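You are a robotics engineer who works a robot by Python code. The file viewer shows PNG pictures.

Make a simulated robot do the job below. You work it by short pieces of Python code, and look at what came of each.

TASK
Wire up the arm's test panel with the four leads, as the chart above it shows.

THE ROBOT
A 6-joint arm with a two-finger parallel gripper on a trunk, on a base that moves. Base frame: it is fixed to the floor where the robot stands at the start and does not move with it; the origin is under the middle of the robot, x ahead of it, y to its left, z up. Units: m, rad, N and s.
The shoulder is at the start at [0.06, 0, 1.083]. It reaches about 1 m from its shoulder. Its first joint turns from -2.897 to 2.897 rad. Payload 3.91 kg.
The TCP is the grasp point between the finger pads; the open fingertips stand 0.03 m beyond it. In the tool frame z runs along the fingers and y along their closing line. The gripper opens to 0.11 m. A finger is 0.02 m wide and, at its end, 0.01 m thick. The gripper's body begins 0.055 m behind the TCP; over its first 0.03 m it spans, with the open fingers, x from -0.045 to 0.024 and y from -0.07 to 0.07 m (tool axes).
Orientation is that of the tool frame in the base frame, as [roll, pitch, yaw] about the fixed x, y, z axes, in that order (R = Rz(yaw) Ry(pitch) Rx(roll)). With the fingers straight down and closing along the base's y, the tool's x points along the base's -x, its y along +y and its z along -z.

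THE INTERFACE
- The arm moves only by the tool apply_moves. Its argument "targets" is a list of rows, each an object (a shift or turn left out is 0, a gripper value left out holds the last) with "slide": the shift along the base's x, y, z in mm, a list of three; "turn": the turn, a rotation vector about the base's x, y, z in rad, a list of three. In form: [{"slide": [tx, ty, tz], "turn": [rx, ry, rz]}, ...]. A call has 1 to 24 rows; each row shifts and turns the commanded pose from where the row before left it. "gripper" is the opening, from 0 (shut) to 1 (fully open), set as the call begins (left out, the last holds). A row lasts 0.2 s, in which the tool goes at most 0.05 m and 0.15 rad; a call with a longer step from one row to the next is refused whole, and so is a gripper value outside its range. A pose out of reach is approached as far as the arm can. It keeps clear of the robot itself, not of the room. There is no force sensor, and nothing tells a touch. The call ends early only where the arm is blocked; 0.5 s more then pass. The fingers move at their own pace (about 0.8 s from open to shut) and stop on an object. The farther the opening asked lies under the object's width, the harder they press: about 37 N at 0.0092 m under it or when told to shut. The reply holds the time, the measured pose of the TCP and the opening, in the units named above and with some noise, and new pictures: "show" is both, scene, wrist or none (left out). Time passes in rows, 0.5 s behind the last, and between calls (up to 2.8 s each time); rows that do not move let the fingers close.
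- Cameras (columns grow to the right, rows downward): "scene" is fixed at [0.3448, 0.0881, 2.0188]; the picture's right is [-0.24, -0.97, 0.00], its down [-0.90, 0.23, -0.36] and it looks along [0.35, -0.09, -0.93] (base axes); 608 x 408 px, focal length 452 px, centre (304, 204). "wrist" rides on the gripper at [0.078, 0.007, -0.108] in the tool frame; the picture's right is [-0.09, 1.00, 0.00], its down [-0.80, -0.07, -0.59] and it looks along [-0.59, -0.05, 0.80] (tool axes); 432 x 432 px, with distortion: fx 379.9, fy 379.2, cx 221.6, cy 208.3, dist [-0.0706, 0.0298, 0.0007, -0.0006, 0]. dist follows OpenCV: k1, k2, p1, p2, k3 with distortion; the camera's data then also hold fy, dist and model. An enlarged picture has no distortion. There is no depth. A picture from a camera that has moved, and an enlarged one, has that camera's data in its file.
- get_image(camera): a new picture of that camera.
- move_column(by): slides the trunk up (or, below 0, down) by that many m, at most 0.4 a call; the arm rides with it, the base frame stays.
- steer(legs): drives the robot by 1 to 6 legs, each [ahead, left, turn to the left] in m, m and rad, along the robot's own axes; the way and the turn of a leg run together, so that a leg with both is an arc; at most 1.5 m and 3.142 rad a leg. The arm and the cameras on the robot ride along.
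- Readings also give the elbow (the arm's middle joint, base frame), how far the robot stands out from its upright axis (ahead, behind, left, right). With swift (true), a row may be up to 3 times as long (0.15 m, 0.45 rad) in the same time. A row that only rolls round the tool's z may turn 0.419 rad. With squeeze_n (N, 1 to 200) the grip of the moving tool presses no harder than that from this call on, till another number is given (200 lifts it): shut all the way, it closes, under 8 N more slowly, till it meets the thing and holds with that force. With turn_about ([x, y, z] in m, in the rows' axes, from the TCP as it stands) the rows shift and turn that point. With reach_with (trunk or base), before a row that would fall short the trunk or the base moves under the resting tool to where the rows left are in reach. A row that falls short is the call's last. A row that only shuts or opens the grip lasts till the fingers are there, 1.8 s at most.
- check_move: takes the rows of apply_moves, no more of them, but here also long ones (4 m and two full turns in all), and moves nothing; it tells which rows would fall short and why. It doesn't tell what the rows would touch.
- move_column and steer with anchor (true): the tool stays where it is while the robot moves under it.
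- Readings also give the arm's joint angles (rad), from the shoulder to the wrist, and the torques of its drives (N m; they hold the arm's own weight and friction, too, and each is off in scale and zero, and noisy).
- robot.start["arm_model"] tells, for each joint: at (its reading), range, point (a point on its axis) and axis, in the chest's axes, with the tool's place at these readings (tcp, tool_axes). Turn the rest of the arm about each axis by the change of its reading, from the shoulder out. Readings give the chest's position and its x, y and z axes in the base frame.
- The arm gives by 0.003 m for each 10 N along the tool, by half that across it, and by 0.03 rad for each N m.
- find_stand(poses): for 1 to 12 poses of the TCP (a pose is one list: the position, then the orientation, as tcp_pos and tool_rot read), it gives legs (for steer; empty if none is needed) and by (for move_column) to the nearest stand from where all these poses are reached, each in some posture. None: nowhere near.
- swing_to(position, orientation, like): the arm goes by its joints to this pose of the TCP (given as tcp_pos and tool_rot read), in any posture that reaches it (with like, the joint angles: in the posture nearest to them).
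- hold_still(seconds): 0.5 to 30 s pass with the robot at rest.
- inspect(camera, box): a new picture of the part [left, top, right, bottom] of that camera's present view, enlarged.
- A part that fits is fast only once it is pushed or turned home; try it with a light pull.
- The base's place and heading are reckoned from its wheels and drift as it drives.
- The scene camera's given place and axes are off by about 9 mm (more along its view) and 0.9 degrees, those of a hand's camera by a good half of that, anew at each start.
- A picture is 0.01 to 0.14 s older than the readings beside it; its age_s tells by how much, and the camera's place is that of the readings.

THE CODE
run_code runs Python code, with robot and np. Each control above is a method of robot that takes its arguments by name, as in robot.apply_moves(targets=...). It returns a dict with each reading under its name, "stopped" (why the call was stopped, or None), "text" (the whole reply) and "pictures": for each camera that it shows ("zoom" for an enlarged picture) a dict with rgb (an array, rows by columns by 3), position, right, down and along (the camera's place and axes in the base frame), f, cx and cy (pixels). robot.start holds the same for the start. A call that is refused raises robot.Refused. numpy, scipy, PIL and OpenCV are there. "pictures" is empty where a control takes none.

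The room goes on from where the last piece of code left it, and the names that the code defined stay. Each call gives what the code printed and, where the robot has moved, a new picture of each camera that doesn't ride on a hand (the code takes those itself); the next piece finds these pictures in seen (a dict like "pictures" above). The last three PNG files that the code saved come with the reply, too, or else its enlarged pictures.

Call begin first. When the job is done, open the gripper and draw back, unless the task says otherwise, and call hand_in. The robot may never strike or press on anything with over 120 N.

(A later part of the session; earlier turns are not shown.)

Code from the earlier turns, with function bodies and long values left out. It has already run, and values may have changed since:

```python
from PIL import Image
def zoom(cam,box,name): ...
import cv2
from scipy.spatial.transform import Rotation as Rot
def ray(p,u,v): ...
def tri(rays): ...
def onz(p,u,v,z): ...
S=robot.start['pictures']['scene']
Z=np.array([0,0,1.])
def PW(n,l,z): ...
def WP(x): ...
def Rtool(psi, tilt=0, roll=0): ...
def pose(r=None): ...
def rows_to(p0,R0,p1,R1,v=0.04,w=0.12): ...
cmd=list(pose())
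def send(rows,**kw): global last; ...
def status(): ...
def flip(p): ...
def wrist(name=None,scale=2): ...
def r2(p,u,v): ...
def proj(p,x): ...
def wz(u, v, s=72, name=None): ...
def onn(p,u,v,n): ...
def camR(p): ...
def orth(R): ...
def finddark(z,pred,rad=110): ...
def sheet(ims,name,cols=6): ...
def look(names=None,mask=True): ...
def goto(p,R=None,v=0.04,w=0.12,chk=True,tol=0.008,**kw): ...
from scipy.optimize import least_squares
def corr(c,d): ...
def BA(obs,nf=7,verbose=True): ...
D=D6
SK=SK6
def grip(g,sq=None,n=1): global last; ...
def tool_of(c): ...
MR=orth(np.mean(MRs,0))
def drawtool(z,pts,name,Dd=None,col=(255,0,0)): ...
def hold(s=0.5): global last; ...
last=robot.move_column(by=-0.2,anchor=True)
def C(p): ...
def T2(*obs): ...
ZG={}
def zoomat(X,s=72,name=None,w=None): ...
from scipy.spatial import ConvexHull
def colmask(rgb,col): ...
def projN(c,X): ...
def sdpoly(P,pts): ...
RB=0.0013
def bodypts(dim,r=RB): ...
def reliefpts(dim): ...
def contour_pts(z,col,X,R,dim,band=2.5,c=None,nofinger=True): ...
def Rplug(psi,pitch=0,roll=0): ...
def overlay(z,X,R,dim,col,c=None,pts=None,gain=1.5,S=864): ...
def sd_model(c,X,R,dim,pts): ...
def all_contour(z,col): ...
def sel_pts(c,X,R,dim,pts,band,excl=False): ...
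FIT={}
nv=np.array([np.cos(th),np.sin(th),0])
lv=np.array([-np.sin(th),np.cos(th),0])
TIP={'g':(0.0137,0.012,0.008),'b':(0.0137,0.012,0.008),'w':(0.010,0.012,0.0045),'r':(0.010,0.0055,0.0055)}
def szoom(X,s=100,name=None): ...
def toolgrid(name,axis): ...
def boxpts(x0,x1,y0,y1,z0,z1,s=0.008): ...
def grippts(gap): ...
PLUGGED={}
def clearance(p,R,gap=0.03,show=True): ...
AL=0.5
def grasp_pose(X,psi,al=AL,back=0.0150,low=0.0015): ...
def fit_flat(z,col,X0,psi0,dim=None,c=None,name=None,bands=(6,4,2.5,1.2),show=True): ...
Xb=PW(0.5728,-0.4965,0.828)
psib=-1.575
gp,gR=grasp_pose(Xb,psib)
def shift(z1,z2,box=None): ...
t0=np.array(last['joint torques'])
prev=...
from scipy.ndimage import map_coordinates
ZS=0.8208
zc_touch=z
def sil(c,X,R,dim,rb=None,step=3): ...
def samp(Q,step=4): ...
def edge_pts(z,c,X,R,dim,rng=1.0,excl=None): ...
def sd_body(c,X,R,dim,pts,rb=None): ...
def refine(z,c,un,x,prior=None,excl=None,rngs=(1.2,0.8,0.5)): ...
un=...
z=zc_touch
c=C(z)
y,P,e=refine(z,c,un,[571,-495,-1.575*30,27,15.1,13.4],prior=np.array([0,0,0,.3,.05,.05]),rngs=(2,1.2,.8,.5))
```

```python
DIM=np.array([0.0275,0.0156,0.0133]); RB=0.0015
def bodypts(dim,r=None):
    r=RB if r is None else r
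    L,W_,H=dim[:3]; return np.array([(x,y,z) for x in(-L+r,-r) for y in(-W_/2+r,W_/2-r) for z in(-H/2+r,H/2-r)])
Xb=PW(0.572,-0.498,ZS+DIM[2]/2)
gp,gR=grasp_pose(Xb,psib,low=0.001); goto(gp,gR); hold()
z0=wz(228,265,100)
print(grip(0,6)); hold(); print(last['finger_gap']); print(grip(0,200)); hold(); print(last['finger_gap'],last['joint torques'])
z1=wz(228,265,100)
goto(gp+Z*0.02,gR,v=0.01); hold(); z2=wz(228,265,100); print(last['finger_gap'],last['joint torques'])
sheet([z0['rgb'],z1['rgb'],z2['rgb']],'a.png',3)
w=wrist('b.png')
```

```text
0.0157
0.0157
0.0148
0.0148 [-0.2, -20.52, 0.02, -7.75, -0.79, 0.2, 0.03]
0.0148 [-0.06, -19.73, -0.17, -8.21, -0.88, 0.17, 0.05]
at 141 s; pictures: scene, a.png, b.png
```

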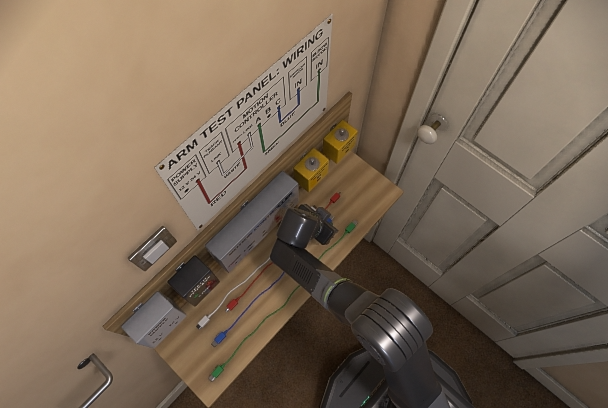

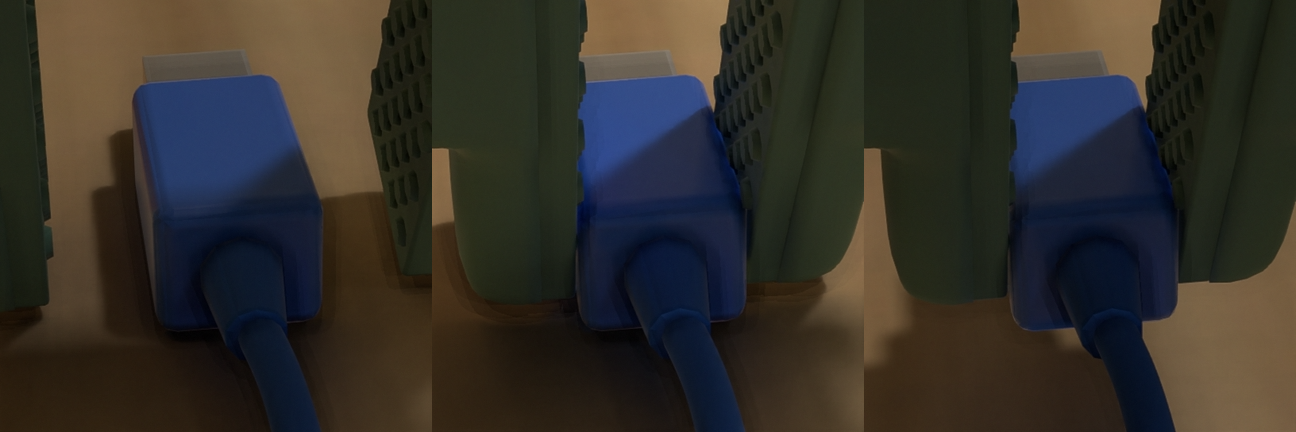

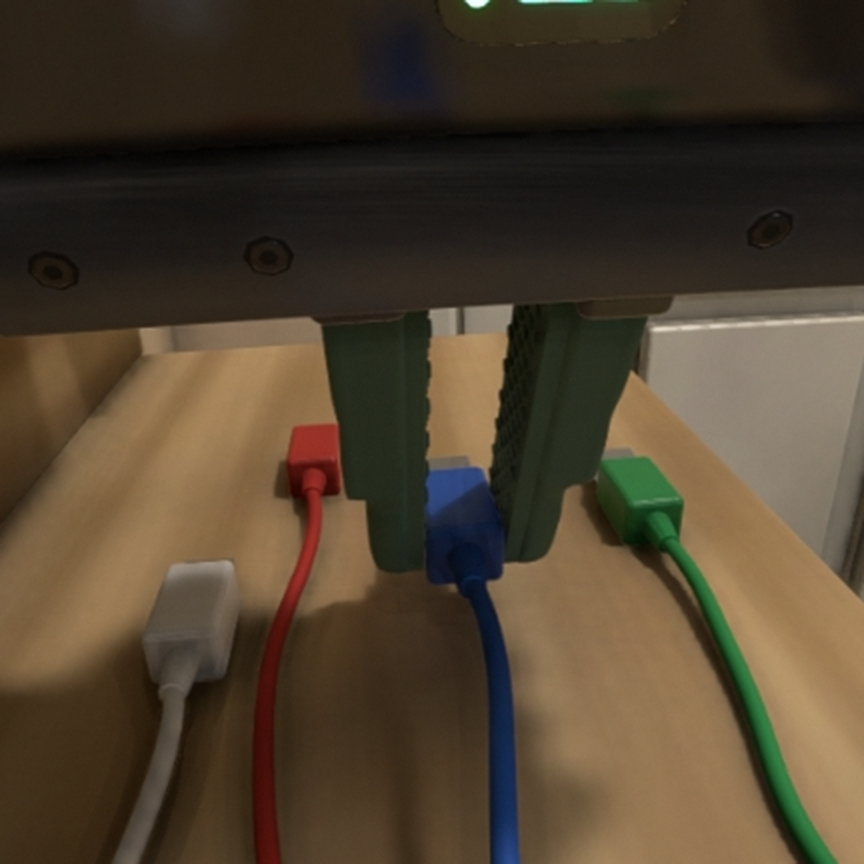

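```python
from scipy.spatial.transform import Slerp
MPn=np.array([0.0778,0.0066,-0.1083])
def cam_in_tool(z):
    c=dict(z); c['position']=MPn.copy(); c['right'],c['down'],c['along']=MR.T; return corr(c,D)
def inhand_nominal(al=AL,back=0.015,low=0.001):
    X=PW(0.5,0,ZS+DIM[2]/2); p,R=grasp_pose(X,0,al,back,low); return R.T@(X-p),R.T@Rplug(0)
def finger_excl(c,gap):
    polys=[projN(c,np.array([(x,s*y,zz) for x in(-.011,.011) for y in(gap/2-0.0006,gap/2+.015) for zz in(-.03,.0305)]))[0] for s in (1,)]
    return lambda P: np.any([sdpoly(q,P)<6 for q in polys],0)
def fit_hand(z,col,H0,name=None,prior=(0.3,0.05,0.3,0.05,0.3,0.3),rngs=(1.5,1.0,0.6)):
    # params: plug-frame shift x,y,z (mm), pitch, yaw, roll (rad*30)
    c=cam_in_tool(z); X0,R0=H0
    un=lambda y:(X0+R0@(y[:3]/1000),R0@Rot.from_euler('YZX',y[3:6]/30).as_matrix(),DIM)
    y,P,e=refine(z,c,un,np.zeros(6),prior=np.array(prior),excl=finger_excl(c,0.0148),rngs=rngs)
    print('hand shift mm',np.round(y[:3],2),'pitch(down+),yaw,roll',np.round(y[3:]/30,3),'res',round(e,3),len(P))
    if name: Image.fromarray(overlay(z,*un(y),col,c,P,S=648,gain=1.8)).save(name)
    return un(y)[:2]
H0=inhand_nominal(); print(H0)
# before closing: full outline
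c=cam_in_tool(z0); un=lambda y:(H0[0]+H0[1]@(y[:3]/1000),H0[1]@Rot.from_euler('YZX',y[3:6]/30).as_matrix(),DIM)
y,P,e=refine(z0,c,un,np.zeros(6),prior=np.array([.01,.01,.01,3,.01,.01]),rngs=(2,1.2,.6)); print('open',y,e)
H=fit_hand(z2,'b',H0,'a.png')
def pathclear(p1,R1,gap=0.015,n=8):
    s=Slerp([0,1],Rot.from_matrix([cmd[1],R1])); m={}
    for t in np.linspace(0,1,n+1)[1:]:
        for k,v in clearance(cmd[0]+(p1-cmd[0])*t,s(t).as_matrix(),gap,False).items(): m[k]=min(m.get(k,99),v)
    return m
def safe(p,R=None,gap=0.015,minc=3,**kw):
    R=cmd[1] if R is None else R
    m=pathclear(p,R,gap); bad={k:v for k,v in m.items() if v<minc and k!='fing/shelf' or v<-1}
    if bad: raise RuntimeError('too close %s'%m)
    return goto(p,R,**kw)
def tool_for(X,Rp,H):
    R=Rp@H[1].T; return X-R@H[0],R
def carry(n,l,z,psi,H=None,pitch=0,**kw):
    kw.setdefault('v',0.02); kw.setdefault('w',0.1)
    return safe(*tool_for(PW(n,l,z),Rplug(psi,pitch),H or H0),**kw)
carry(0.56,-0.53,0.91,-1.4)
carry(0.585,-0.533,0.9437,-0.6)
carry(0.615,-0.533,0.9437,0); hold(); status()
w=wrist('b.png')
```

```text
(array([-0.0136, -0.    ,  0.0364]), array([[-0.8776, -0.    , -0.4794],
       [ 0.    ,  1.    ,  0.    ],
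       [ 0.4794, -0.    , -0.8776]]))
open [-2.3895 -0.4321 -0.1296  0.0019  0.1077  0.2011] 0.045027808786520324
hand shift mm [-1.06  0.13 -0.7 ] pitch(down+),yaw,roll [-0.013  0.001 -0.002] res 0.064 108
tcp(n,l,z) [ 0.5865 -0.5347  0.9678] err mm [ 0.8742 -1.7114 -1.3717] rot err [0.0032 0.0071 0.0032] gap 0.0148 q [0.426, 0.466, 0.0, 1.318, 0.265, 0.923, -0.557]
at 146 s; pictures: scene, a.png, b.png
```

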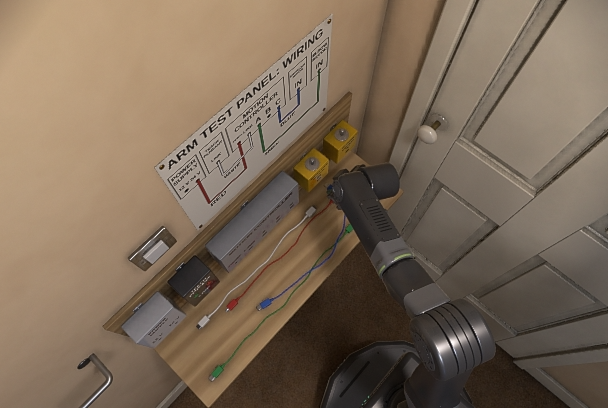

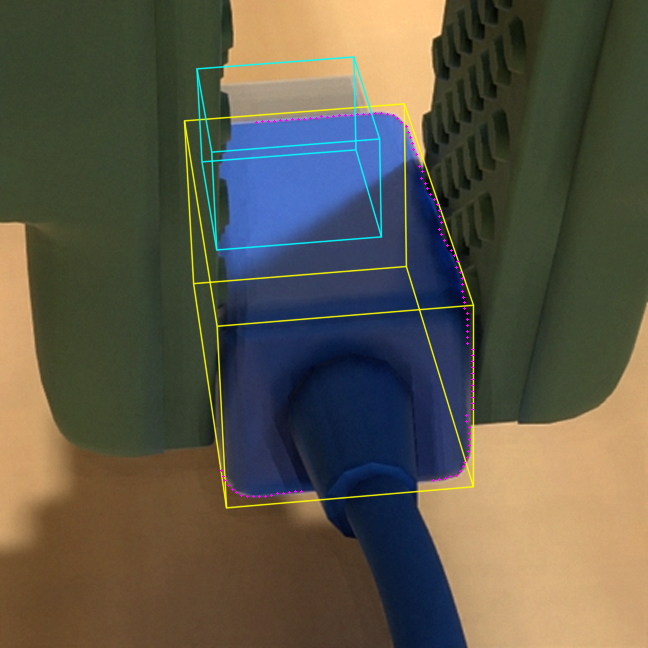

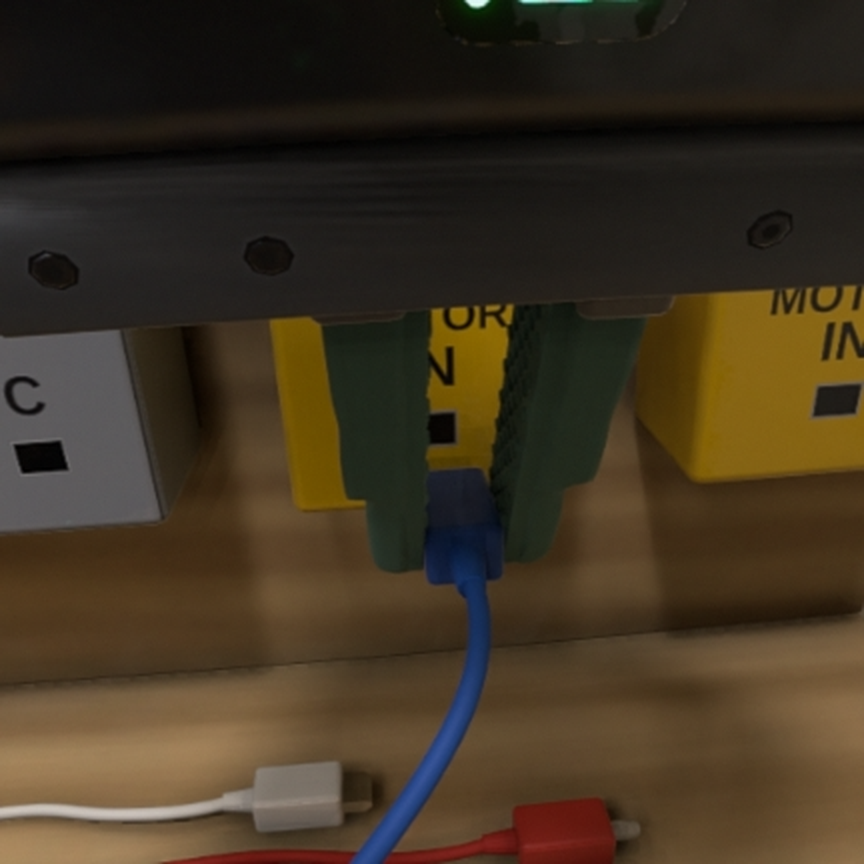

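```python
HOLE={'A':(13,9),'B':(13,9),'C':(13,9),'SH':(13,9),'EL':(13,9),'LINK':(13,5.5),'PEND':(13,5.5),'24V':(6.5,6.5),'POWER':(6.5,6.5)}
NF=0.6495
def tool_from_cam(z):
    Rt=orth(camR(z))@MR.T; return z['position']-Rt@MPn,Rt
def aim(k,col,H,name=None,dn=0.0,draw=True):
    z=wz(225,232,80); c=C(z); tp,tR=tool_from_cam(z)
    X=tp+tR@H[0]; Rp=tR@H[1]; tip=X+Rp[:,0]*TIP[col][0]
    nf=NF+dn; gapn=nf-tip@nv
    O=tip+nv*gapn
    s=20; N=400; g=(np.arange(N)-(N-1)/2)/s/1000
    Pw=O[None,None]-g[None,:,None]*lv-g[:,None,None]*Z
    uv=projN(c,Pw.reshape(-1,3))[0].reshape(N,N,2).astype(np.float32)
    im=cv2.remap(z['rgb'],uv[...,0],uv[...,1],cv2.INTER_CUBIC)
    gr=cv2.GaussianBlur(im.astype(np.float32).mean(2),(0,0),1.5)
    w_,h_=HOLE[k]; off=None
    # search the dark-to-rim edge of the visible (right) part of the hole
    if w_!=h_:
        ys=np.linspace(-h_/2+.7,h_/2-.7,12); xs=np.linspace(0.5,w_/2-.7,10)
        Pm=np.r_[np.c_[np.full(12,w_/2),ys],np.c_[xs,np.full(10,-h_/2)],np.c_[xs,np.full(10,h_/2)]]; Nm=np.r_[[[1,0]]*12,[[0,-1]]*10,[[0,1]]*10]
    else:
        a=np.linspace(-1.6,1.6,32); Nm=np.c_[np.cos(a),np.sin(a)]; Pm=Nm*w_/2
    lg=np.log(gr+8); gg=np.arange(-4,4.01,0.05); DX,DY=np.meshgrid(gg,gg); sc=np.zeros_like(DX)
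    for p_,n_ in zip(Pm,Nm):
        for sg in (1,-1):
            q=p_+sg*0.25*n_; sc+=sg*map_coordinates(lg,[(DY+q[1])*s+(N-1)/2,(DX+q[0])*s+(N-1)/2],order=1,mode='nearest')
    i=np.unravel_index(sc.argmax(),sc.shape); off=np.array([-DX[i],-DY[i]])
    e=Rot.from_matrix(Rplug(0).T@Rp).as_euler('ZYX')
    print('%s tip gap %.1f mm (cmd %.1f); hole is at dl %.2f dz %.2f; score %.2f; yaw,pitchdown,roll %s; tq %s'%(k,gapn*1000,(nf-(cmd[0]+cmd[1]@(H[0]+H[1][:,0]*TIP[col][0]))@nv)*1000,off[0],off[1],sc.max()/len(Pm),np.round(e,3),last['joint torques']))
    out=np.clip(im.astype(float)*1.8,0,255).astype(np.uint8); cx=(N-1)/2
    t=TIP[col]; cv2.rectangle(out,(int(cx-t[1]*500*s),int(cx-t[2]*500*s)),(int(cx+t[1]*500*s),int(cx+t[2]*500*s)),(0,255,255),1)
    for p_ in Pm: cv2.circle(out,(int(cx+(p_[0]+DX[i])*s),int(cx+(p_[1]+DY[i])*s)),2,(255,0,0),-1)
    ov=overlay(z,X,Rp,DIM,col,c,S=400,gain=1.8)
    pic=np.hstack([ov,out])
    if name: Image.fromarray(pic).save(name)
    return dict(gap=gapn,off=off/1000,eul=e,pic=pic,z=z)
zh=wz(228,265,100); H=fit_hand(zh,'b',H,'a.png')
a=aim('SH','b',H,'b.png')
w=wrist()
for k in ('C','EL'):
    u,v=proj(C(w),SK[k]); z=wz(u,v); b=finddark(z,proj(C(z),SK[k])); print(k,(WP(onn(C(z),*b[1],NF))-WP(SK[k]))*1000)
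```

```text
hand shift mm [0.17 0.02 0.11] pitch(down+),yaw,roll [-0.013  0.007  0.006] res 0.054 108
SH tip gap 20.5 mm (cmd 21.7); hole is at dl 1.10 dz 0.70; score 1.69; yaw,pitchdown,roll [ 0.012 -0.021  0.01 ]; tq [-0.03, -18.84, -0.04, -10.05, -0.52, -0.38, 0.06]
C [-0.0028  0.3474  0.0826]
EL [-0.5678  0.4635  0.141 ]
at 146 s; pictures: a.png, b.png
```

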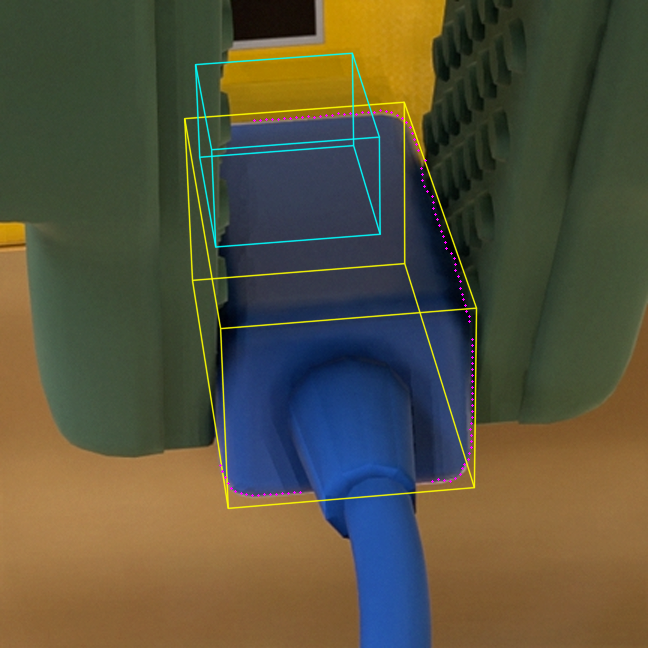

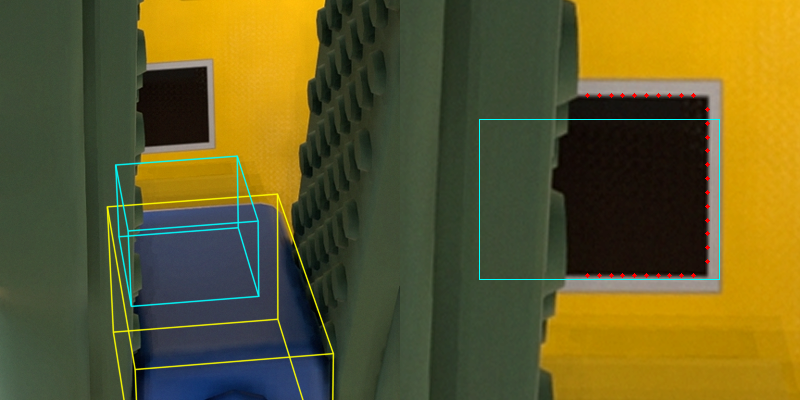

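```python
CH=0.0017
def overlay(z,X,R,dim,col,c=None,pts=None,gain=1.5,S=864):
    c=c or C(z); k=S/432
    im=np.clip(cv2.resize(z['rgb'],(S,S),interpolation=cv2.INTER_CUBIC).astype(float)*gain,0,255).astype(np.uint8)
    Q,_=sil(c,X,R,dim); 
    for q in samp(Q,6)[0]: cv2.circle(im,tuple(np.round(((q+.5)*k-.5)*8).astype(int)),8,(255,255,0),-1,cv2.LINE_AA,3)
    t=TIP[col]
    if col=='r':
        a=np.linspace(0,2*np.pi,24); Tq=np.concatenate([np.c_[np.full(24,x),r*np.cos(a),r*np.sin(a)] for x,r in((0,t[1]/2),(t[0]-CH,t[1]/2),(t[0],t[1]/2-.0014))])
    else:
        Tq=np.array([(x,sy*(t[1]/2-i),sz*(t[2]/2-i)) for x,i in((0,0),(t[0]-CH,0),(t[0],.0014)) for sy in(-1,1) for sz in(-1,1)])
    P=projN(c,X+Tq@R.T)[0]; P=P[ConvexHull(P).vertices]
    for q in samp(P,6)[0]: cv2.circle(im,tuple(np.round(((q+.5)*k-.5)*8).astype(int)),8,(0,255,255),-1,cv2.LINE_AA,3)
    if pts is not None:
        for q in pts: cv2.circle(im,tuple(((q+.5)*k).astype(int)),1,(255,0,255),-1)
    return im
H=(H0[0]+H0[1]@np.array([-2.39,0.1,-0.13])/1000,H0[1])
H=fit_hand(z2,'b',H,'a.png',prior=(3,0.05,0.3,3,0.3,0.3))
a=aim('SH','b',H)
def nudge(dn=0,dl=0,dz=0,dR=None,H=None,**kw):
    p=cmd[0]+PW(dn,dl,dz); R=cmd[1]
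    if dR is not None:
        piv=cmd[1]@(H[0]+H[1][:,0]*0.01); R=dR@cmd[1]; p=p+piv-dR@piv
    kw.setdefault('v',0.005)
    goto(p,R,**kw); hold()
def level(a): return Rot.from_matrix(Rplug(0)@Rot.from_euler('ZYX',a['eul']).as_matrix().T@Rplug(0).T).as_matrix()
nudge(a['gap']-0.012,*a['off'],dR=level(a),H=H); a=aim('SH','b',H)
nudge(a['gap']-0.005,*a['off']); a=aim('SH','b',H,'b.png')
```

```text
hand shift mm [0.01 0.27 0.05] pitch(down+),yaw,roll [0.    0.005 0.   ] res 0.07 108
SH tip gap 22.0 mm (cmd 23.2); hole is at dl 0.95 dz 0.55; score 1.70; yaw,pitchdown,roll [0.009 0.006 0.006]; tq [-0.03, -18.84, -0.04, -10.05, -0.52, -0.38, 0.06]
SH tip gap 12.1 mm (cmd 13.2); hole is at dl -0.70 dz 1.35; score 0.85; yaw,pitchdown,roll [-0.002  0.    -0.   ]; tq [-0.18, -18.66, -0.39, -9.72, -0.51, -0.35, 0.0]
SH tip gap 5.7 mm (cmd 6.1); hole is at dl 0.15 dz -1.15; score 0.59; yaw,pitchdown,roll [-0.002  0.     0.001]; tq [-0.11, -19.09, -0.5, -10.02, -0.52, -0.39, -0.01]
at 149 s; pictures: scene, a.png, b.png
```

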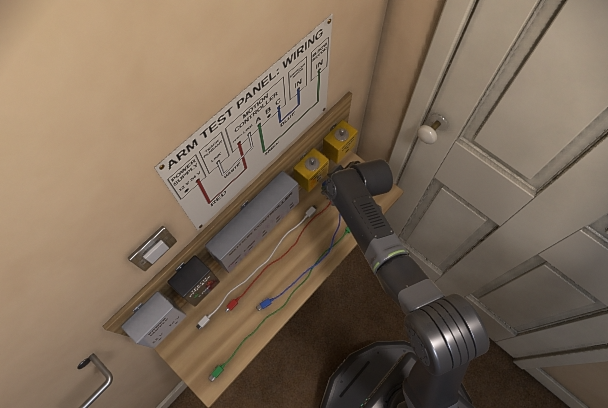

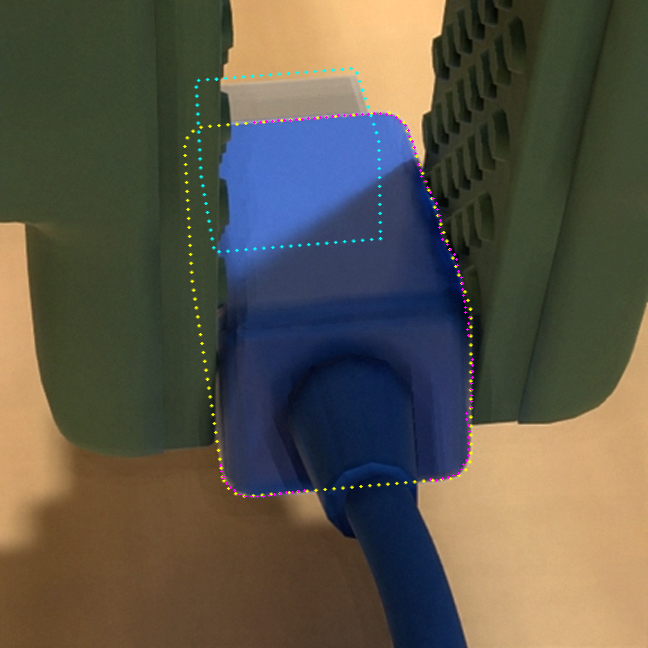

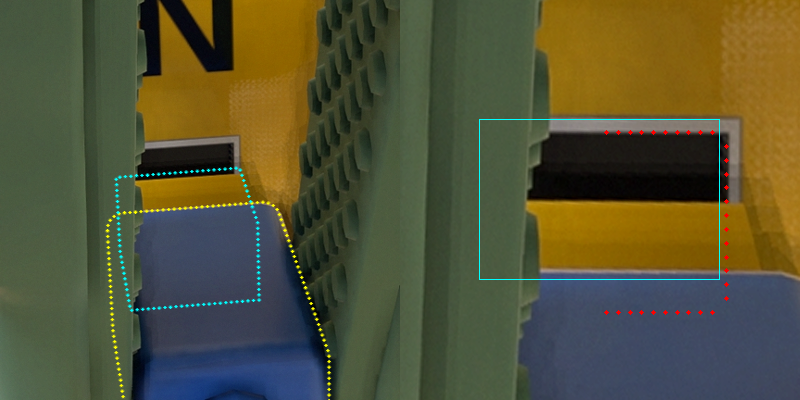

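```python
AM=robot.start['arm_model']
def jac_arm(r):
    q=np.array(r['joint angles'])-np.array(AM['at']); Ca=np.array(r['chest axes']).T; cp=np.array(r['chest position'])
    R=np.eye(3); t=np.zeros(3); ax=[];pt=[]
    for i in (0,1,3,4,5,6):
        a=R@np.array(AM['axis'][i]); p=R@np.array(AM['point'][i])+t; ax.append(Ca@a); pt.append(cp+Ca@p)
        Ri=Rot.from_rotvec(a/np.linalg.norm(a)*q[i]).as_matrix(); R=Ri@R; t=Ri@(t-p)+p
    tip=cp+Ca@(R@(np.array(AM['tcp'])+np.array(AM['tool_axes'][2])*0.035-np.array(AM['tool_axes'][0])*0.015)+t)
    return np.array([np.cross(a,tip-p) for a,p in zip(ax,pt)])
def tq(n=2):
    T=[]
    for _ in range(n): hold(); T.append(np.array(last['joint torques'])[[0,1,3,4,5,6]])
    return np.mean(T,0)
def force(t0,n=2):
    t=tq(n); J=jac_arm(last); wgt=1/np.array([.2,.25,.15,.03,.03,.03])
    F=np.linalg.lstsq(J*wgt[:,None],(t-t0)*wgt,rcond=None)[0]; return np.round(WP(F),1)   # force the tool exerts
def aim(k,col,H,name=None,dn=0.0,quiet=False):
    z=wz(225,232,80); c=C(z); tp,tR=tool_from_cam(z)
    X=tp+tR@H[0]; Rp=tR@H[1]; tip=X+Rp[:,0]*TIP[col][0]
    nf=NF+dn; gapn=nf-tip@nv
    O=tip+nv*gapn
    s=20; N=400; g=(np.arange(N)-(N-1)/2)/s/1000
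    Pw=O[None,None]-g[None,:,None]*lv-g[:,None,None]*Z
    uv=projN(c,Pw.reshape(-1,3))[0].reshape(N,N,2).astype(np.float32)
    im=cv2.remap(z['rgb'],uv[...,0],uv[...,1],cv2.INTER_CUBIC)
    gr=cv2.GaussianBlur(im.astype(np.float32).mean(2),(0,0),1.5)
    w_,h_=HOLE[k]; vis=min(h_,(gapn*1000+1.7)*0.42+0.3)
    if w_!=h_:
        ys=np.linspace(-h_/2+.3,-h_/2+max(vis-.6,.5),12); xs=np.linspace(2.0,w_/2-.5,10)
        Pm=np.r_[np.c_[np.full(12,w_/2),ys],np.c_[xs,np.full(10,-h_/2)]]; Nm=np.r_[[[1,0]]*12,[[0,-1]]*10]
        if vis>=h_: Pm=np.r_[Pm,np.c_[xs,np.full(10,h_/2)]]; Nm=np.r_[Nm,[[0,1]]*10]
    else:
        a=np.linspace(-1.9,np.arcsin(np.clip((vis-.5-h_/2)/(h_/2),-.7,1)),32); Nm=np.c_[np.cos(a),np.sin(a)]; Pm=Nm*w_/2
    lg=np.log(gr+8); gg=np.arange(-4,4.01,0.05); DX,DY=np.meshgrid(gg,gg); sc=np.zeros_like(DX)
    for p_,n_ in zip(Pm,Nm):
        for sg in (1,-1):
            q=p_+sg*0.25*n_; sc+=sg*map_coordinates(lg,[(DY+q[1])*s+(N-1)/2,(DX+q[0])*s+(N-1)/2],order=1,mode='nearest')
    i=np.unravel_index(sc.argmax(),sc.shape); off=np.array([-DX[i],-DY[i]])
    e=Rot.from_matrix(Rplug(0).T@Rp).as_euler('ZYX'); gc=nf-(cmd[0]+cmd[1]@(H[0]+H[1][:,0]*TIP[col][0]))@nv
    if not quiet: print('%s tip gap %.1f (cmd %.1f); hole dl %.2f dz %.2f; score %.2f; ypr %s'%(k,gapn*1000,gc*1000,off[0],off[1],sc.max()/len(Pm),np.round(e,3)))
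    out=np.clip(im.astype(float)*1.8,0,255).astype(np.uint8); cx=(N-1)/2
    t=TIP[col]; cv2.rectangle(out,(int(cx-t[1]*500*s),int(cx-t[2]*500*s)),(int(cx+t[1]*500*s),int(cx+t[2]*500*s)),(0,255,255),1)
    for p_ in Pm: cv2.circle(out,(int(cx+(p_[0]+DX[i])*s),int(cx+(p_[1]+DY[i])*s)),2,(255,0,0),-1)
    ov=overlay(z,X,Rp,DIM,col,c,S=400,gain=1.8)
    pic=np.hstack([ov,out])
    if name: Image.fromarray(pic).save(name)
    return dict(gap=gapn,gc=gc,off=off/1000,eul=e,pic=pic,z=z,ov=ov)
t0=tq(3)
nudge(0.003,0,-0.0008); a=aim('SH','b',H); print(force(t0)); pics=[a['ov']]
for i in range(4):
    nudge(0.002); F=force(t0); a=aim('SH','b',H); print(F); pics.append(a['ov'])
    if F[0]>12: break
sheet(pics,'a.png',3)
```

```text
SH tip gap 3.8 (cmd 3.1); hole dl 0.55 dz -1.55; score 1.41; ypr [-0.002  0.    -0.001]
[0.  0.1 0.1]
SH tip gap 1.1 (cmd 1.1); hole dl 0.20 dz -1.10; score 1.44; ypr [-0.     0.001  0.001]
[ 0.2 -1.1  0.2]
SH tip gap -0.2 (cmd -0.9); hole dl -0.10 dz -1.70; score 1.49; ypr [0.003 0.001 0.003]
[ 2.6 -2.4 -0.3]
SH tip gap -1.3 (cmd -2.9); hole dl -0.30 dz -1.85; score 1.74; ypr [0.001 0.002 0.001]
[ 4.1 -2.1 -0.6]
SH tip gap -3.3 (cmd -4.9); hole dl -0.35 dz -2.00; score 1.55; ypr [ 0.001  0.002 -0.   ]
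[ 3.5 -2.  -0.5]
at 161 s; pictures: scene, a.png
```

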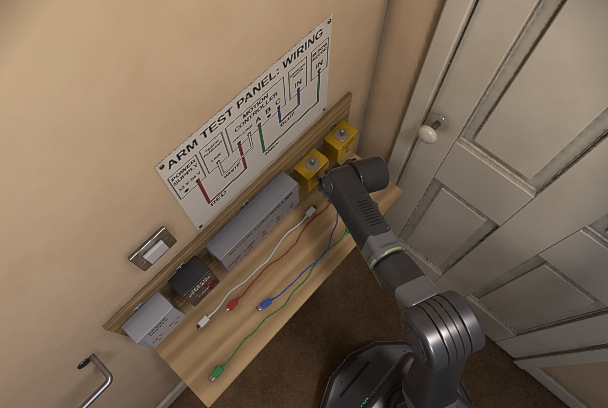

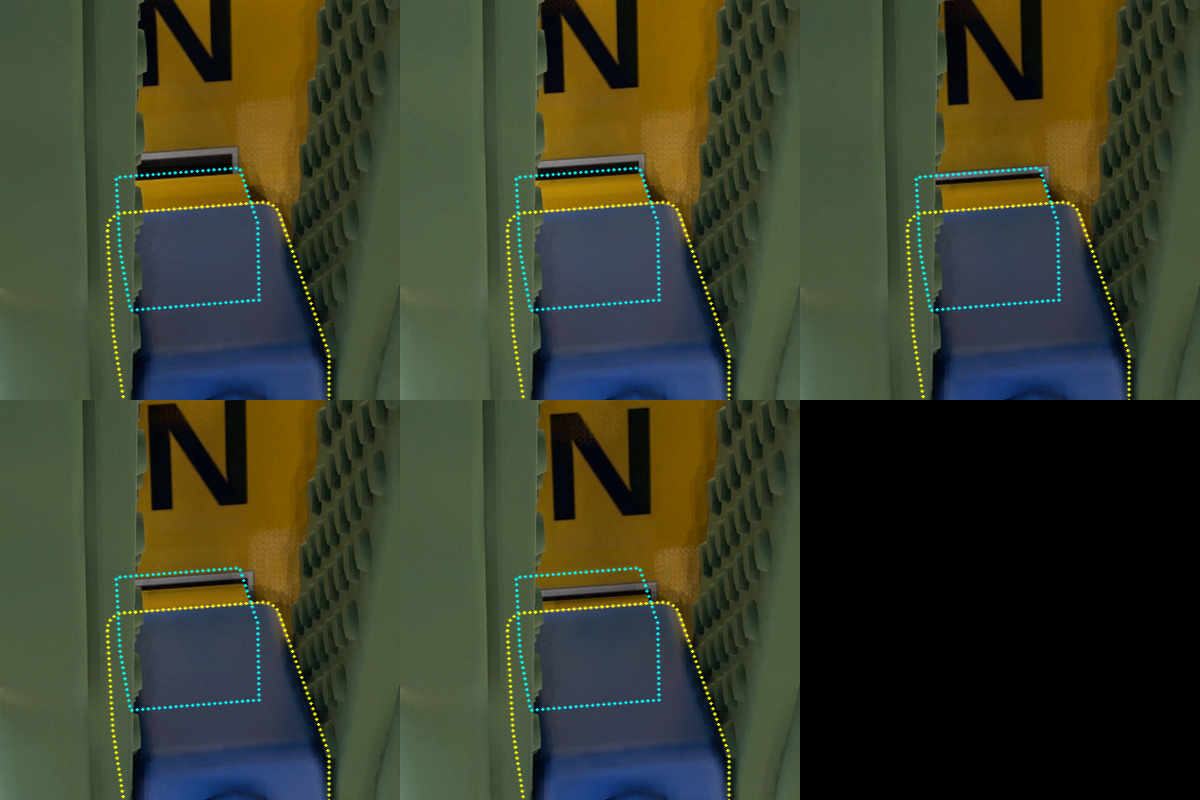

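```python
pics=[]
for i in range(8):
    nudge(0.0015,0.0003 if i==0 else 0); F=force(t0); a=aim('SH','b',H,quiet=True); print('gap %.1f cmd %.1f'%(a['gap']*1000,a['gc']*1000),F); pics.append(cv2.resize(a['ov'],(300,300)))
    if F[0]>14: break
sheet(pics,'a.png',4)
```

```text
gap -4.8 cmd -6.4 [ 5.4 -1.7 -0.7]
gap -4.0 cmd -7.9 [ 6.3 -0.6 -0.5]
gap -5.6 cmd -9.4 [ 8.4 -0.7 -0.1]
gap -5.2 cmd -10.9 [10.4 -0.6  0.4]
gap -8.5 cmd -12.4 [ 8.7 -0.9 -0. ]
gap -8.9 cmd -13.9 [ 8.6 -1.   0. ]
gap -10.6 cmd -15.4 [10.6 -1.1  0.4]
gap -10.1 cmd -16.9 [15.4 -0.6 -1.3]
at 176 s; pictures: scene, a.png
```

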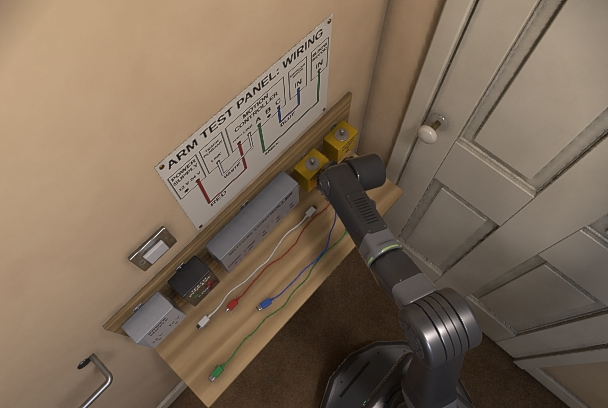

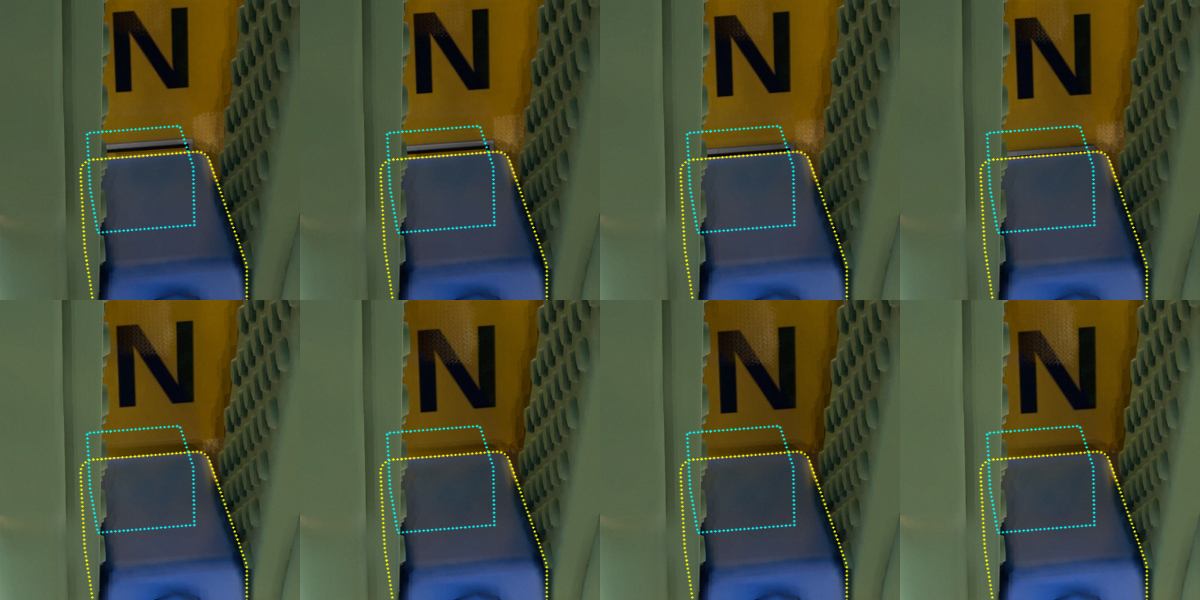

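```python
zA=a['z']; box=(175,30,280,170)
for d in (0.0015,0.0015,-0.004,-0.003,-0.0015,-0.0012):
    nudge(d); F=force(t0); a=aim('SH','b',H,quiet=True); print('gap %.1f cmd %.1f'%(a['gap']*1000,a['gc']*1000),F,shift(zA,a['z'],box))
    if F[0]<-3: break
```

```text
Traceback (most recent call last):
  File "code34", line 4, in <module>
    nudge(d); F=force(t0); a=aim('SH','b',H,quiet=True); print('gap %.1f cmd %.1f'%(a['gap']*1000,a['gc']*1000),F,shift(zA,a['z'],box))
    ~~~~~^^^
  File "code31", line 26, in nudge
    goto(p,R,**kw); hold()
    ~~~~^^^^^^^^^^
  File "code13", line 17, in goto
    raise RuntimeError('fell short '+last['text'])
RuntimeError: fell short clock: 176.4
tcp_pos: [0.8127, -0.0889, 0.9706]
tool_rot: [3.138, 0.485, -2.546]
finger_gap: 0.0148
joint angles: [0.389, 0.531, 0.0, 1.222, 0.225, 0.949, -0.489]
joint torques: [-5.98, -18.09, -0.15, -15.32, 0.65, -3.65, 0.1]
elbow: [0.3873, -0.1444, 1.2816]
joints allow a turn about the tool's z of: [3.491, -2.443]
trunk travel left (down, up): [-0.298, 0.242]
robot x, y, heading: [0.161, -0.2149, 0.586]
stands out: [0.632, 0.28, 0.28, 0.311]
chest position: [0.1651, -0.2145, 0.8856]
chest axes: [[0.8325, 0.5541, 0.001], [-0.5541, 0.8325, 0.0006], [-0.0005, -0.001, 1.0]]
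at 176 s; pictures: scene
```

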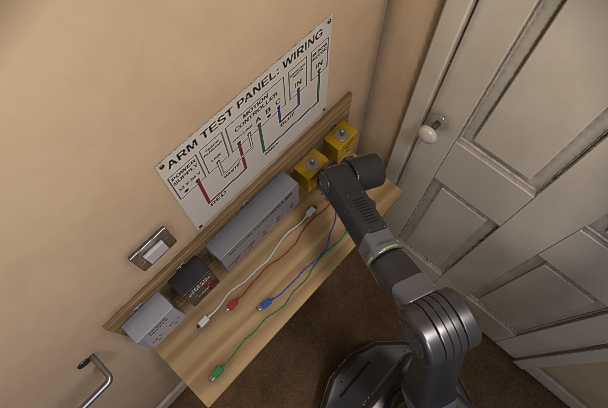

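```python
Rr=Rplug(0)@H[1].T; tipt=H[0]+H[1][:,0]*TIP['b'][0]
pm,Rm=pose(); tipm=pm+Rm@tipt; tipc=tipm+nv*(NF+0.0184-tipm@nv)
cmd[0],cmd[1]=tipc-Rr@tipt,Rr
def nudge(dn=0,dl=0,dz=0,dR=None,H=None,**kw):
    p=cmd[0]+PW(dn,dl,dz); R=cmd[1]
    if dR is not None:
        piv=cmd[1]@(H[0]+H[1][:,0]*0.01); R=dR@cmd[1]; p=p+piv-dR@piv
    kw.setdefault('v',0.005); kw.setdefault('tol',0.03)
    goto(p,R,**kw); hold()
for d in (0,-0.004,-0.003,-0.0015,-0.0012):
    if d: nudge(d)
    F=force(t0); a=aim('SH','b',H,quiet=True); print('gap %.1f cmd %.1f'%(a['gap']*1000,a['gc']*1000),F,shift(zA,a['z'],box))
    if F[0]<-3: break
```

```text
gap -9.8 cmd -18.4 [17.8 -0.8  0.4] (0, 1, 0.991)
gap -10.6 cmd -14.4 [11.2 -1.  -1. ] (0, 0, 0.992)
gap -10.2 cmd -11.4 [ 4.3 -0.5  0.3] (0, -1, 0.988)
gap -11.0 cmd -9.9 [ 0.2  0.4 -1.6] (0, -2, 0.981)
gap -10.3 cmd -8.7 [-3.6  0.8 -2. ] (0, -3, 0.977)
at 185 s; pictures: scene, 457_zoom.png, 462_zoom.png, 467_zoom.png
```

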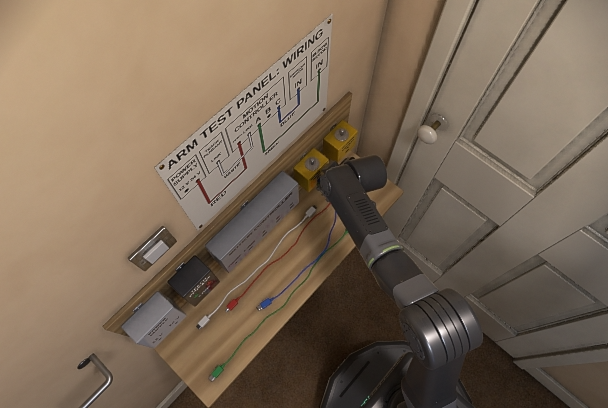

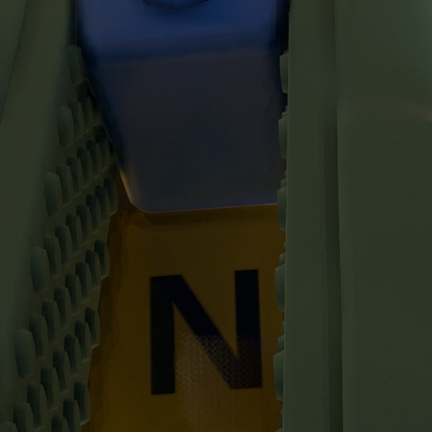

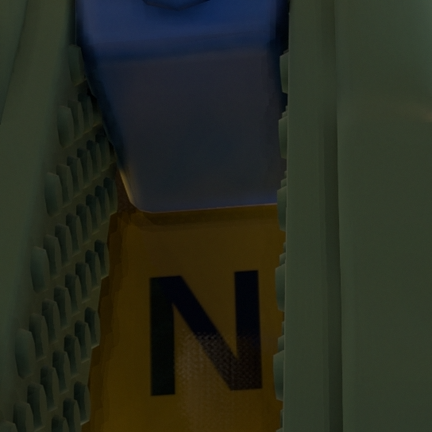

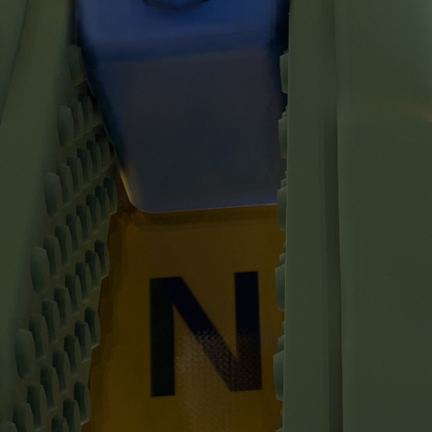

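```python
nudge(0.007); print(force(t0)); nudge(-0.005); print(force(t0))
print(grip(0.27)); hold()
PLUGGED['SH']='b'
goto(cmd[0]-cmd[1][:,2]*0.05,v=0.015,tol=0.02); hold(); status()
goto(PW(0.55,-0.50,1.04),Rtool(-0.3,0.2),gripper=1.0)
goto(PW(0.56,-0.47,1.03),Rtool(-0.9,0.1)); hold(); status()
w=wrist('a.png'); z=zoomat(SK['SH']-nv*0.012,90,'b.png',w=w)
```

```text
[13.1 -1.2 -1.4]
[ 0.2  0.6 -1.4]
0.0298
tcp(n,l,z) [ 0.5954 -0.5327  1.0137] err mm [-0.0988  1.2574 -0.1427] rot err [-0.0001 -0.0007 -0.0011] gap 0.0298 q [0.41, 0.443, 0.0, 1.229, 0.232, 1.018, -0.496]
tcp(n,l,z) [ 0.5606 -0.4675  1.0293] err mm [ 0.649   2.4973 -0.7   ] rot err [-0.0018 -0.0005  0.0032] gap 0.1101 q [0.222, 0.45, 0.0, 1.159, -0.065, 1.452, 0.667]
at 196 s; pictures: scene, a.png, b.png
```

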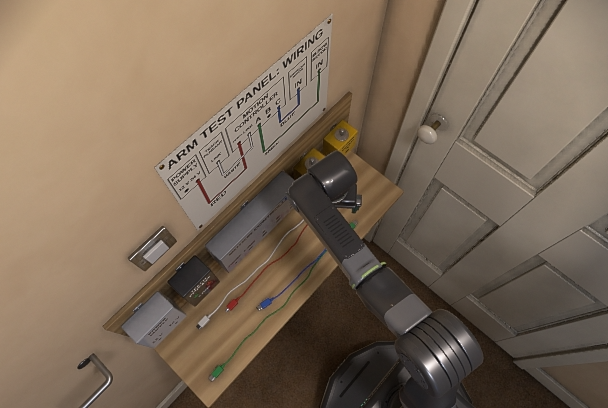

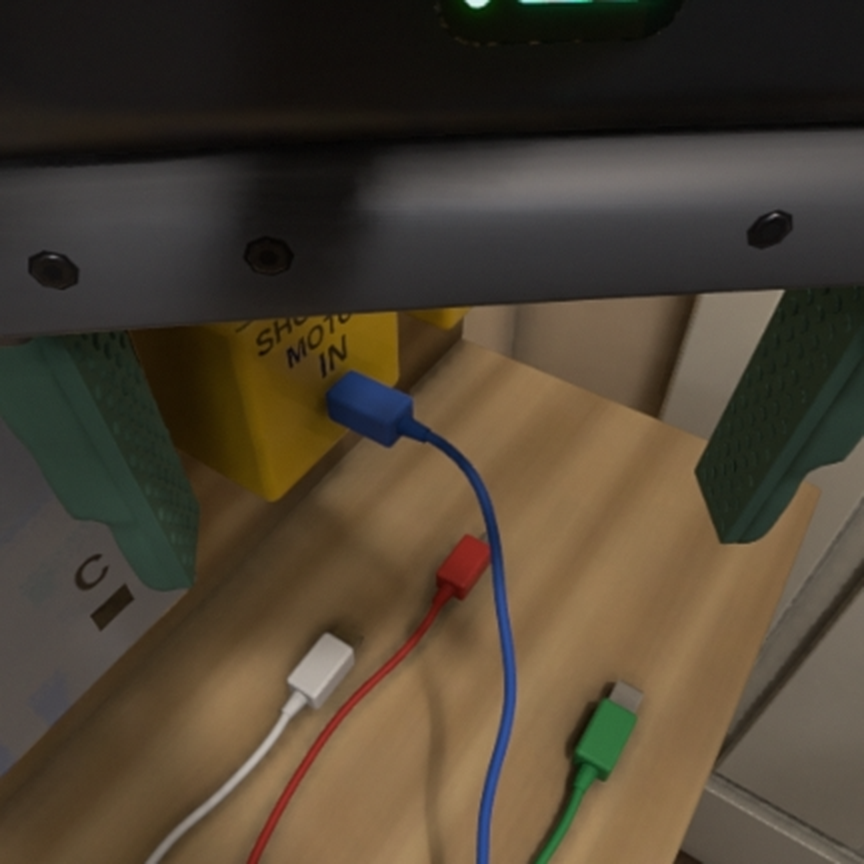

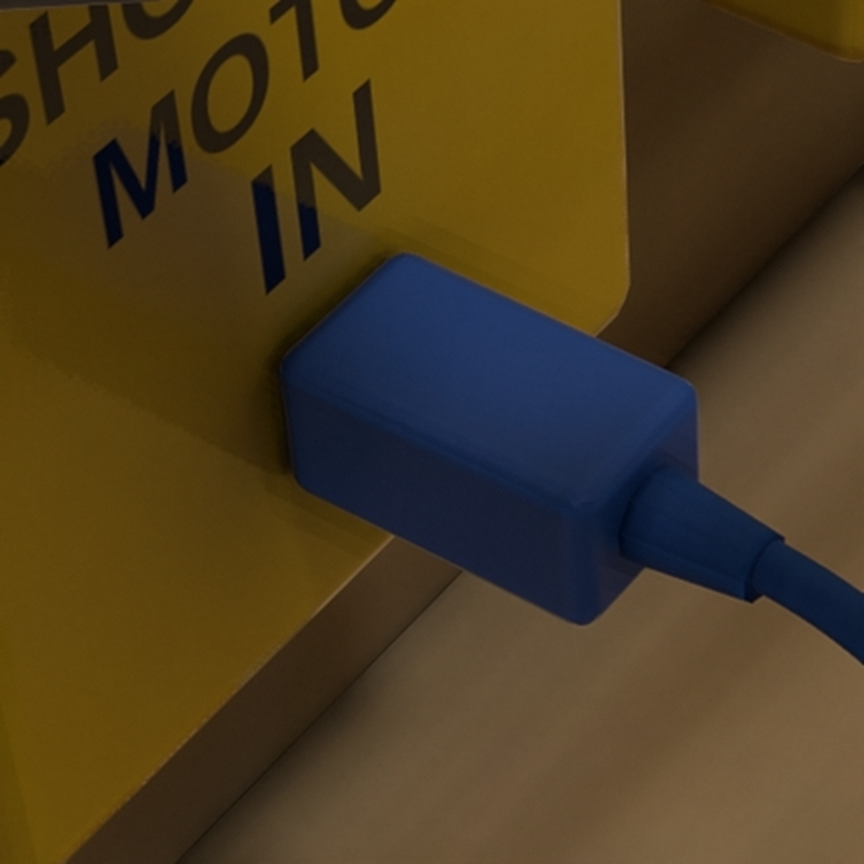

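```python
def resync(n=5):
    E=[];Rv=[]
    for i in range(n):
        goto(cmd[0]+Z*(0.002 if i%2==0 else -0.002),tol=0.02); hold(); w=wrist(); tp,tR=tool_from_cam(w); p,R=pose()
        E+= [tp-cmd[0],p-cmd[0]]; Rv+=[Rot.from_matrix(tR@cmd[1].T).as_rotvec(),Rot.from_matrix(R@cmd[1].T).as_rotvec()]
    e=np.mean(E,0); rv=np.mean(Rv,0); print('resync',WP(e)*1000,rv)
    cmd[0]=cmd[0]+e; cmd[1]=Rot.from_rotvec(rv).as_matrix()@cmd[1]
goto(PW(0.50,-0.35,1.05),Rtool(0,0.0))
goto(PW(0.49,-0.24,0.97),Rtool(0,-0.1)); resync()
w=wrist('a.png')
X0=onz(S,265,305,0.828); print(WP(X0))
def findplug(col,Xg,psi,w=None,name=None,s=110):
    # Xg: rough centre of the body
    w=w or wrist(); z=zoomat(Xg,s,w=w); c=C(z)
    m=colmask(z['rgb'],col); k=int(0.009*c['f']/np.linalg.norm(Xg-c['position']))
    mo=cv2.morphologyEx(m,cv2.MORPH_OPEN,cv2.getStructuringElement(cv2.MORPH_ELLIPSE,(k,k)))
    n,lab,st,cen=cv2.connectedComponentsWithStats(mo); i=1+st[1:,4].argmax()
    Xc=onz(c,*cen[i],ZS+DIM[2]/2); mm=(lab==i)
    best=None
    for ps in psi+np.arange(-0.9,0.91,0.05):
        Q,_=sil(c,Xc+Rplug(ps)[:,0]*DIM[0]/2,Rplug(ps),DIM); M=np.zeros_like(m); cv2.fillPoly(M,[Q.astype(np.int32)],1)
        sc=(M&m).sum()/M.sum()
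        if best is None or sc>best[0]: best=(sc,ps)
    ps=best[1]; X=Xc+Rplug(ps)[:,0]*DIM[0]/2
    un=lambda y:(PW(y[0]/1000,y[1]/1000,ZS+DIM[2]/2),Rplug(y[2]/30),DIM)
    y,P,e=refine(z,c,un,np.r_[WP(X)[:2]*1000,ps*30],rngs=(1.5,1,.6))
    print('plug',col,np.round(y[:2],1),'psi',round(y[2]/30,3),'res',round(e,3),len(P))
    if name: Image.fromarray(overlay(z,*un(y),col,c,P,S=648)).save(name)
    return un(y)[0],y[2]/30
```

```text
resync [-0.7555  0.2763  0.6304] [-0.     -0.0043  0.0013]
[ 0.5315 -0.1933  0.828 ]
at 205 s; pictures: scene, a.png
```

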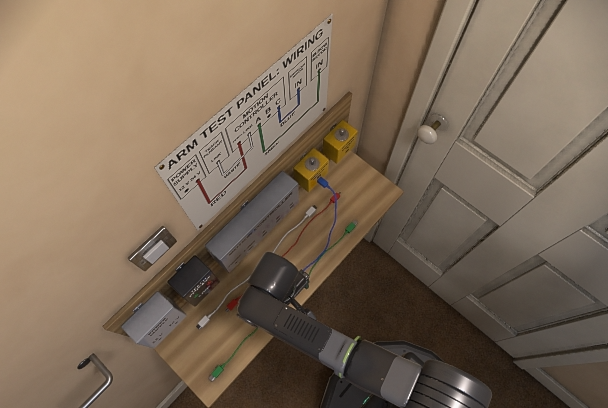

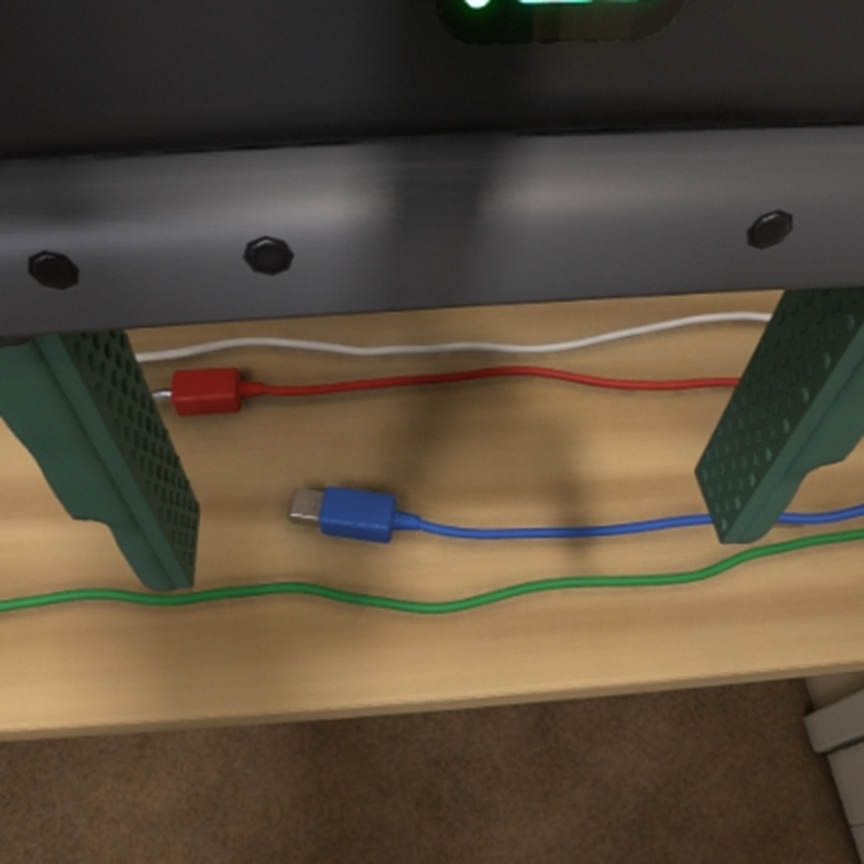

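```python
Xb,psib=findplug('b',onz(C(w),179,257,0.83),1.4,w=w,name='a.png',s=80)
def approach(col,X,psi,g=0.255,al=AL,hov=0.03,name='b.png'):
    gp,gR=grasp_pose(X,psi,al,low=0.001); clearance(gp,gR,g*0.11)
    safe(gp+Z*0.09,gR,gap=g*0.11,gripper=g)
    safe(gp+Z*hov,gR,gap=g*0.11,v=0.025); hold()
    w=wrist(name); z=zoomat(X-Rplug(psi)[:,0]*0.012,110,w=w)
    un=lambda y:(PW(y[0]/1000,y[1]/1000,ZS+DIM[2]/2),Rplug(y[2]/30),DIM)
    y,P,e=refine(z,C(z),un,np.r_[WP(X)[:2]*1000,psi*30],rngs=(2.5,2,1.2,.6)); print('hover fit',np.round(y[:2],1),round(y[2]/30,3),round(e,3),len(P))
    Image.fromarray(overlay(z,*un(y),col,C(z),P,S=500)).save('c.png')
    return un(y)[0],y[2]/30
Xh,psih=approach('b',Xb,psib)
```

```text
plug b [ 550.9 -200.1] psi 1.341 res 0.055 141
clear mm {'fing/shelf': 0.5}
hover fit [ 548.6 -202.4] 1.348 0.058 155
at 209 s; pictures: scene, a.png, b.png, c.png
```

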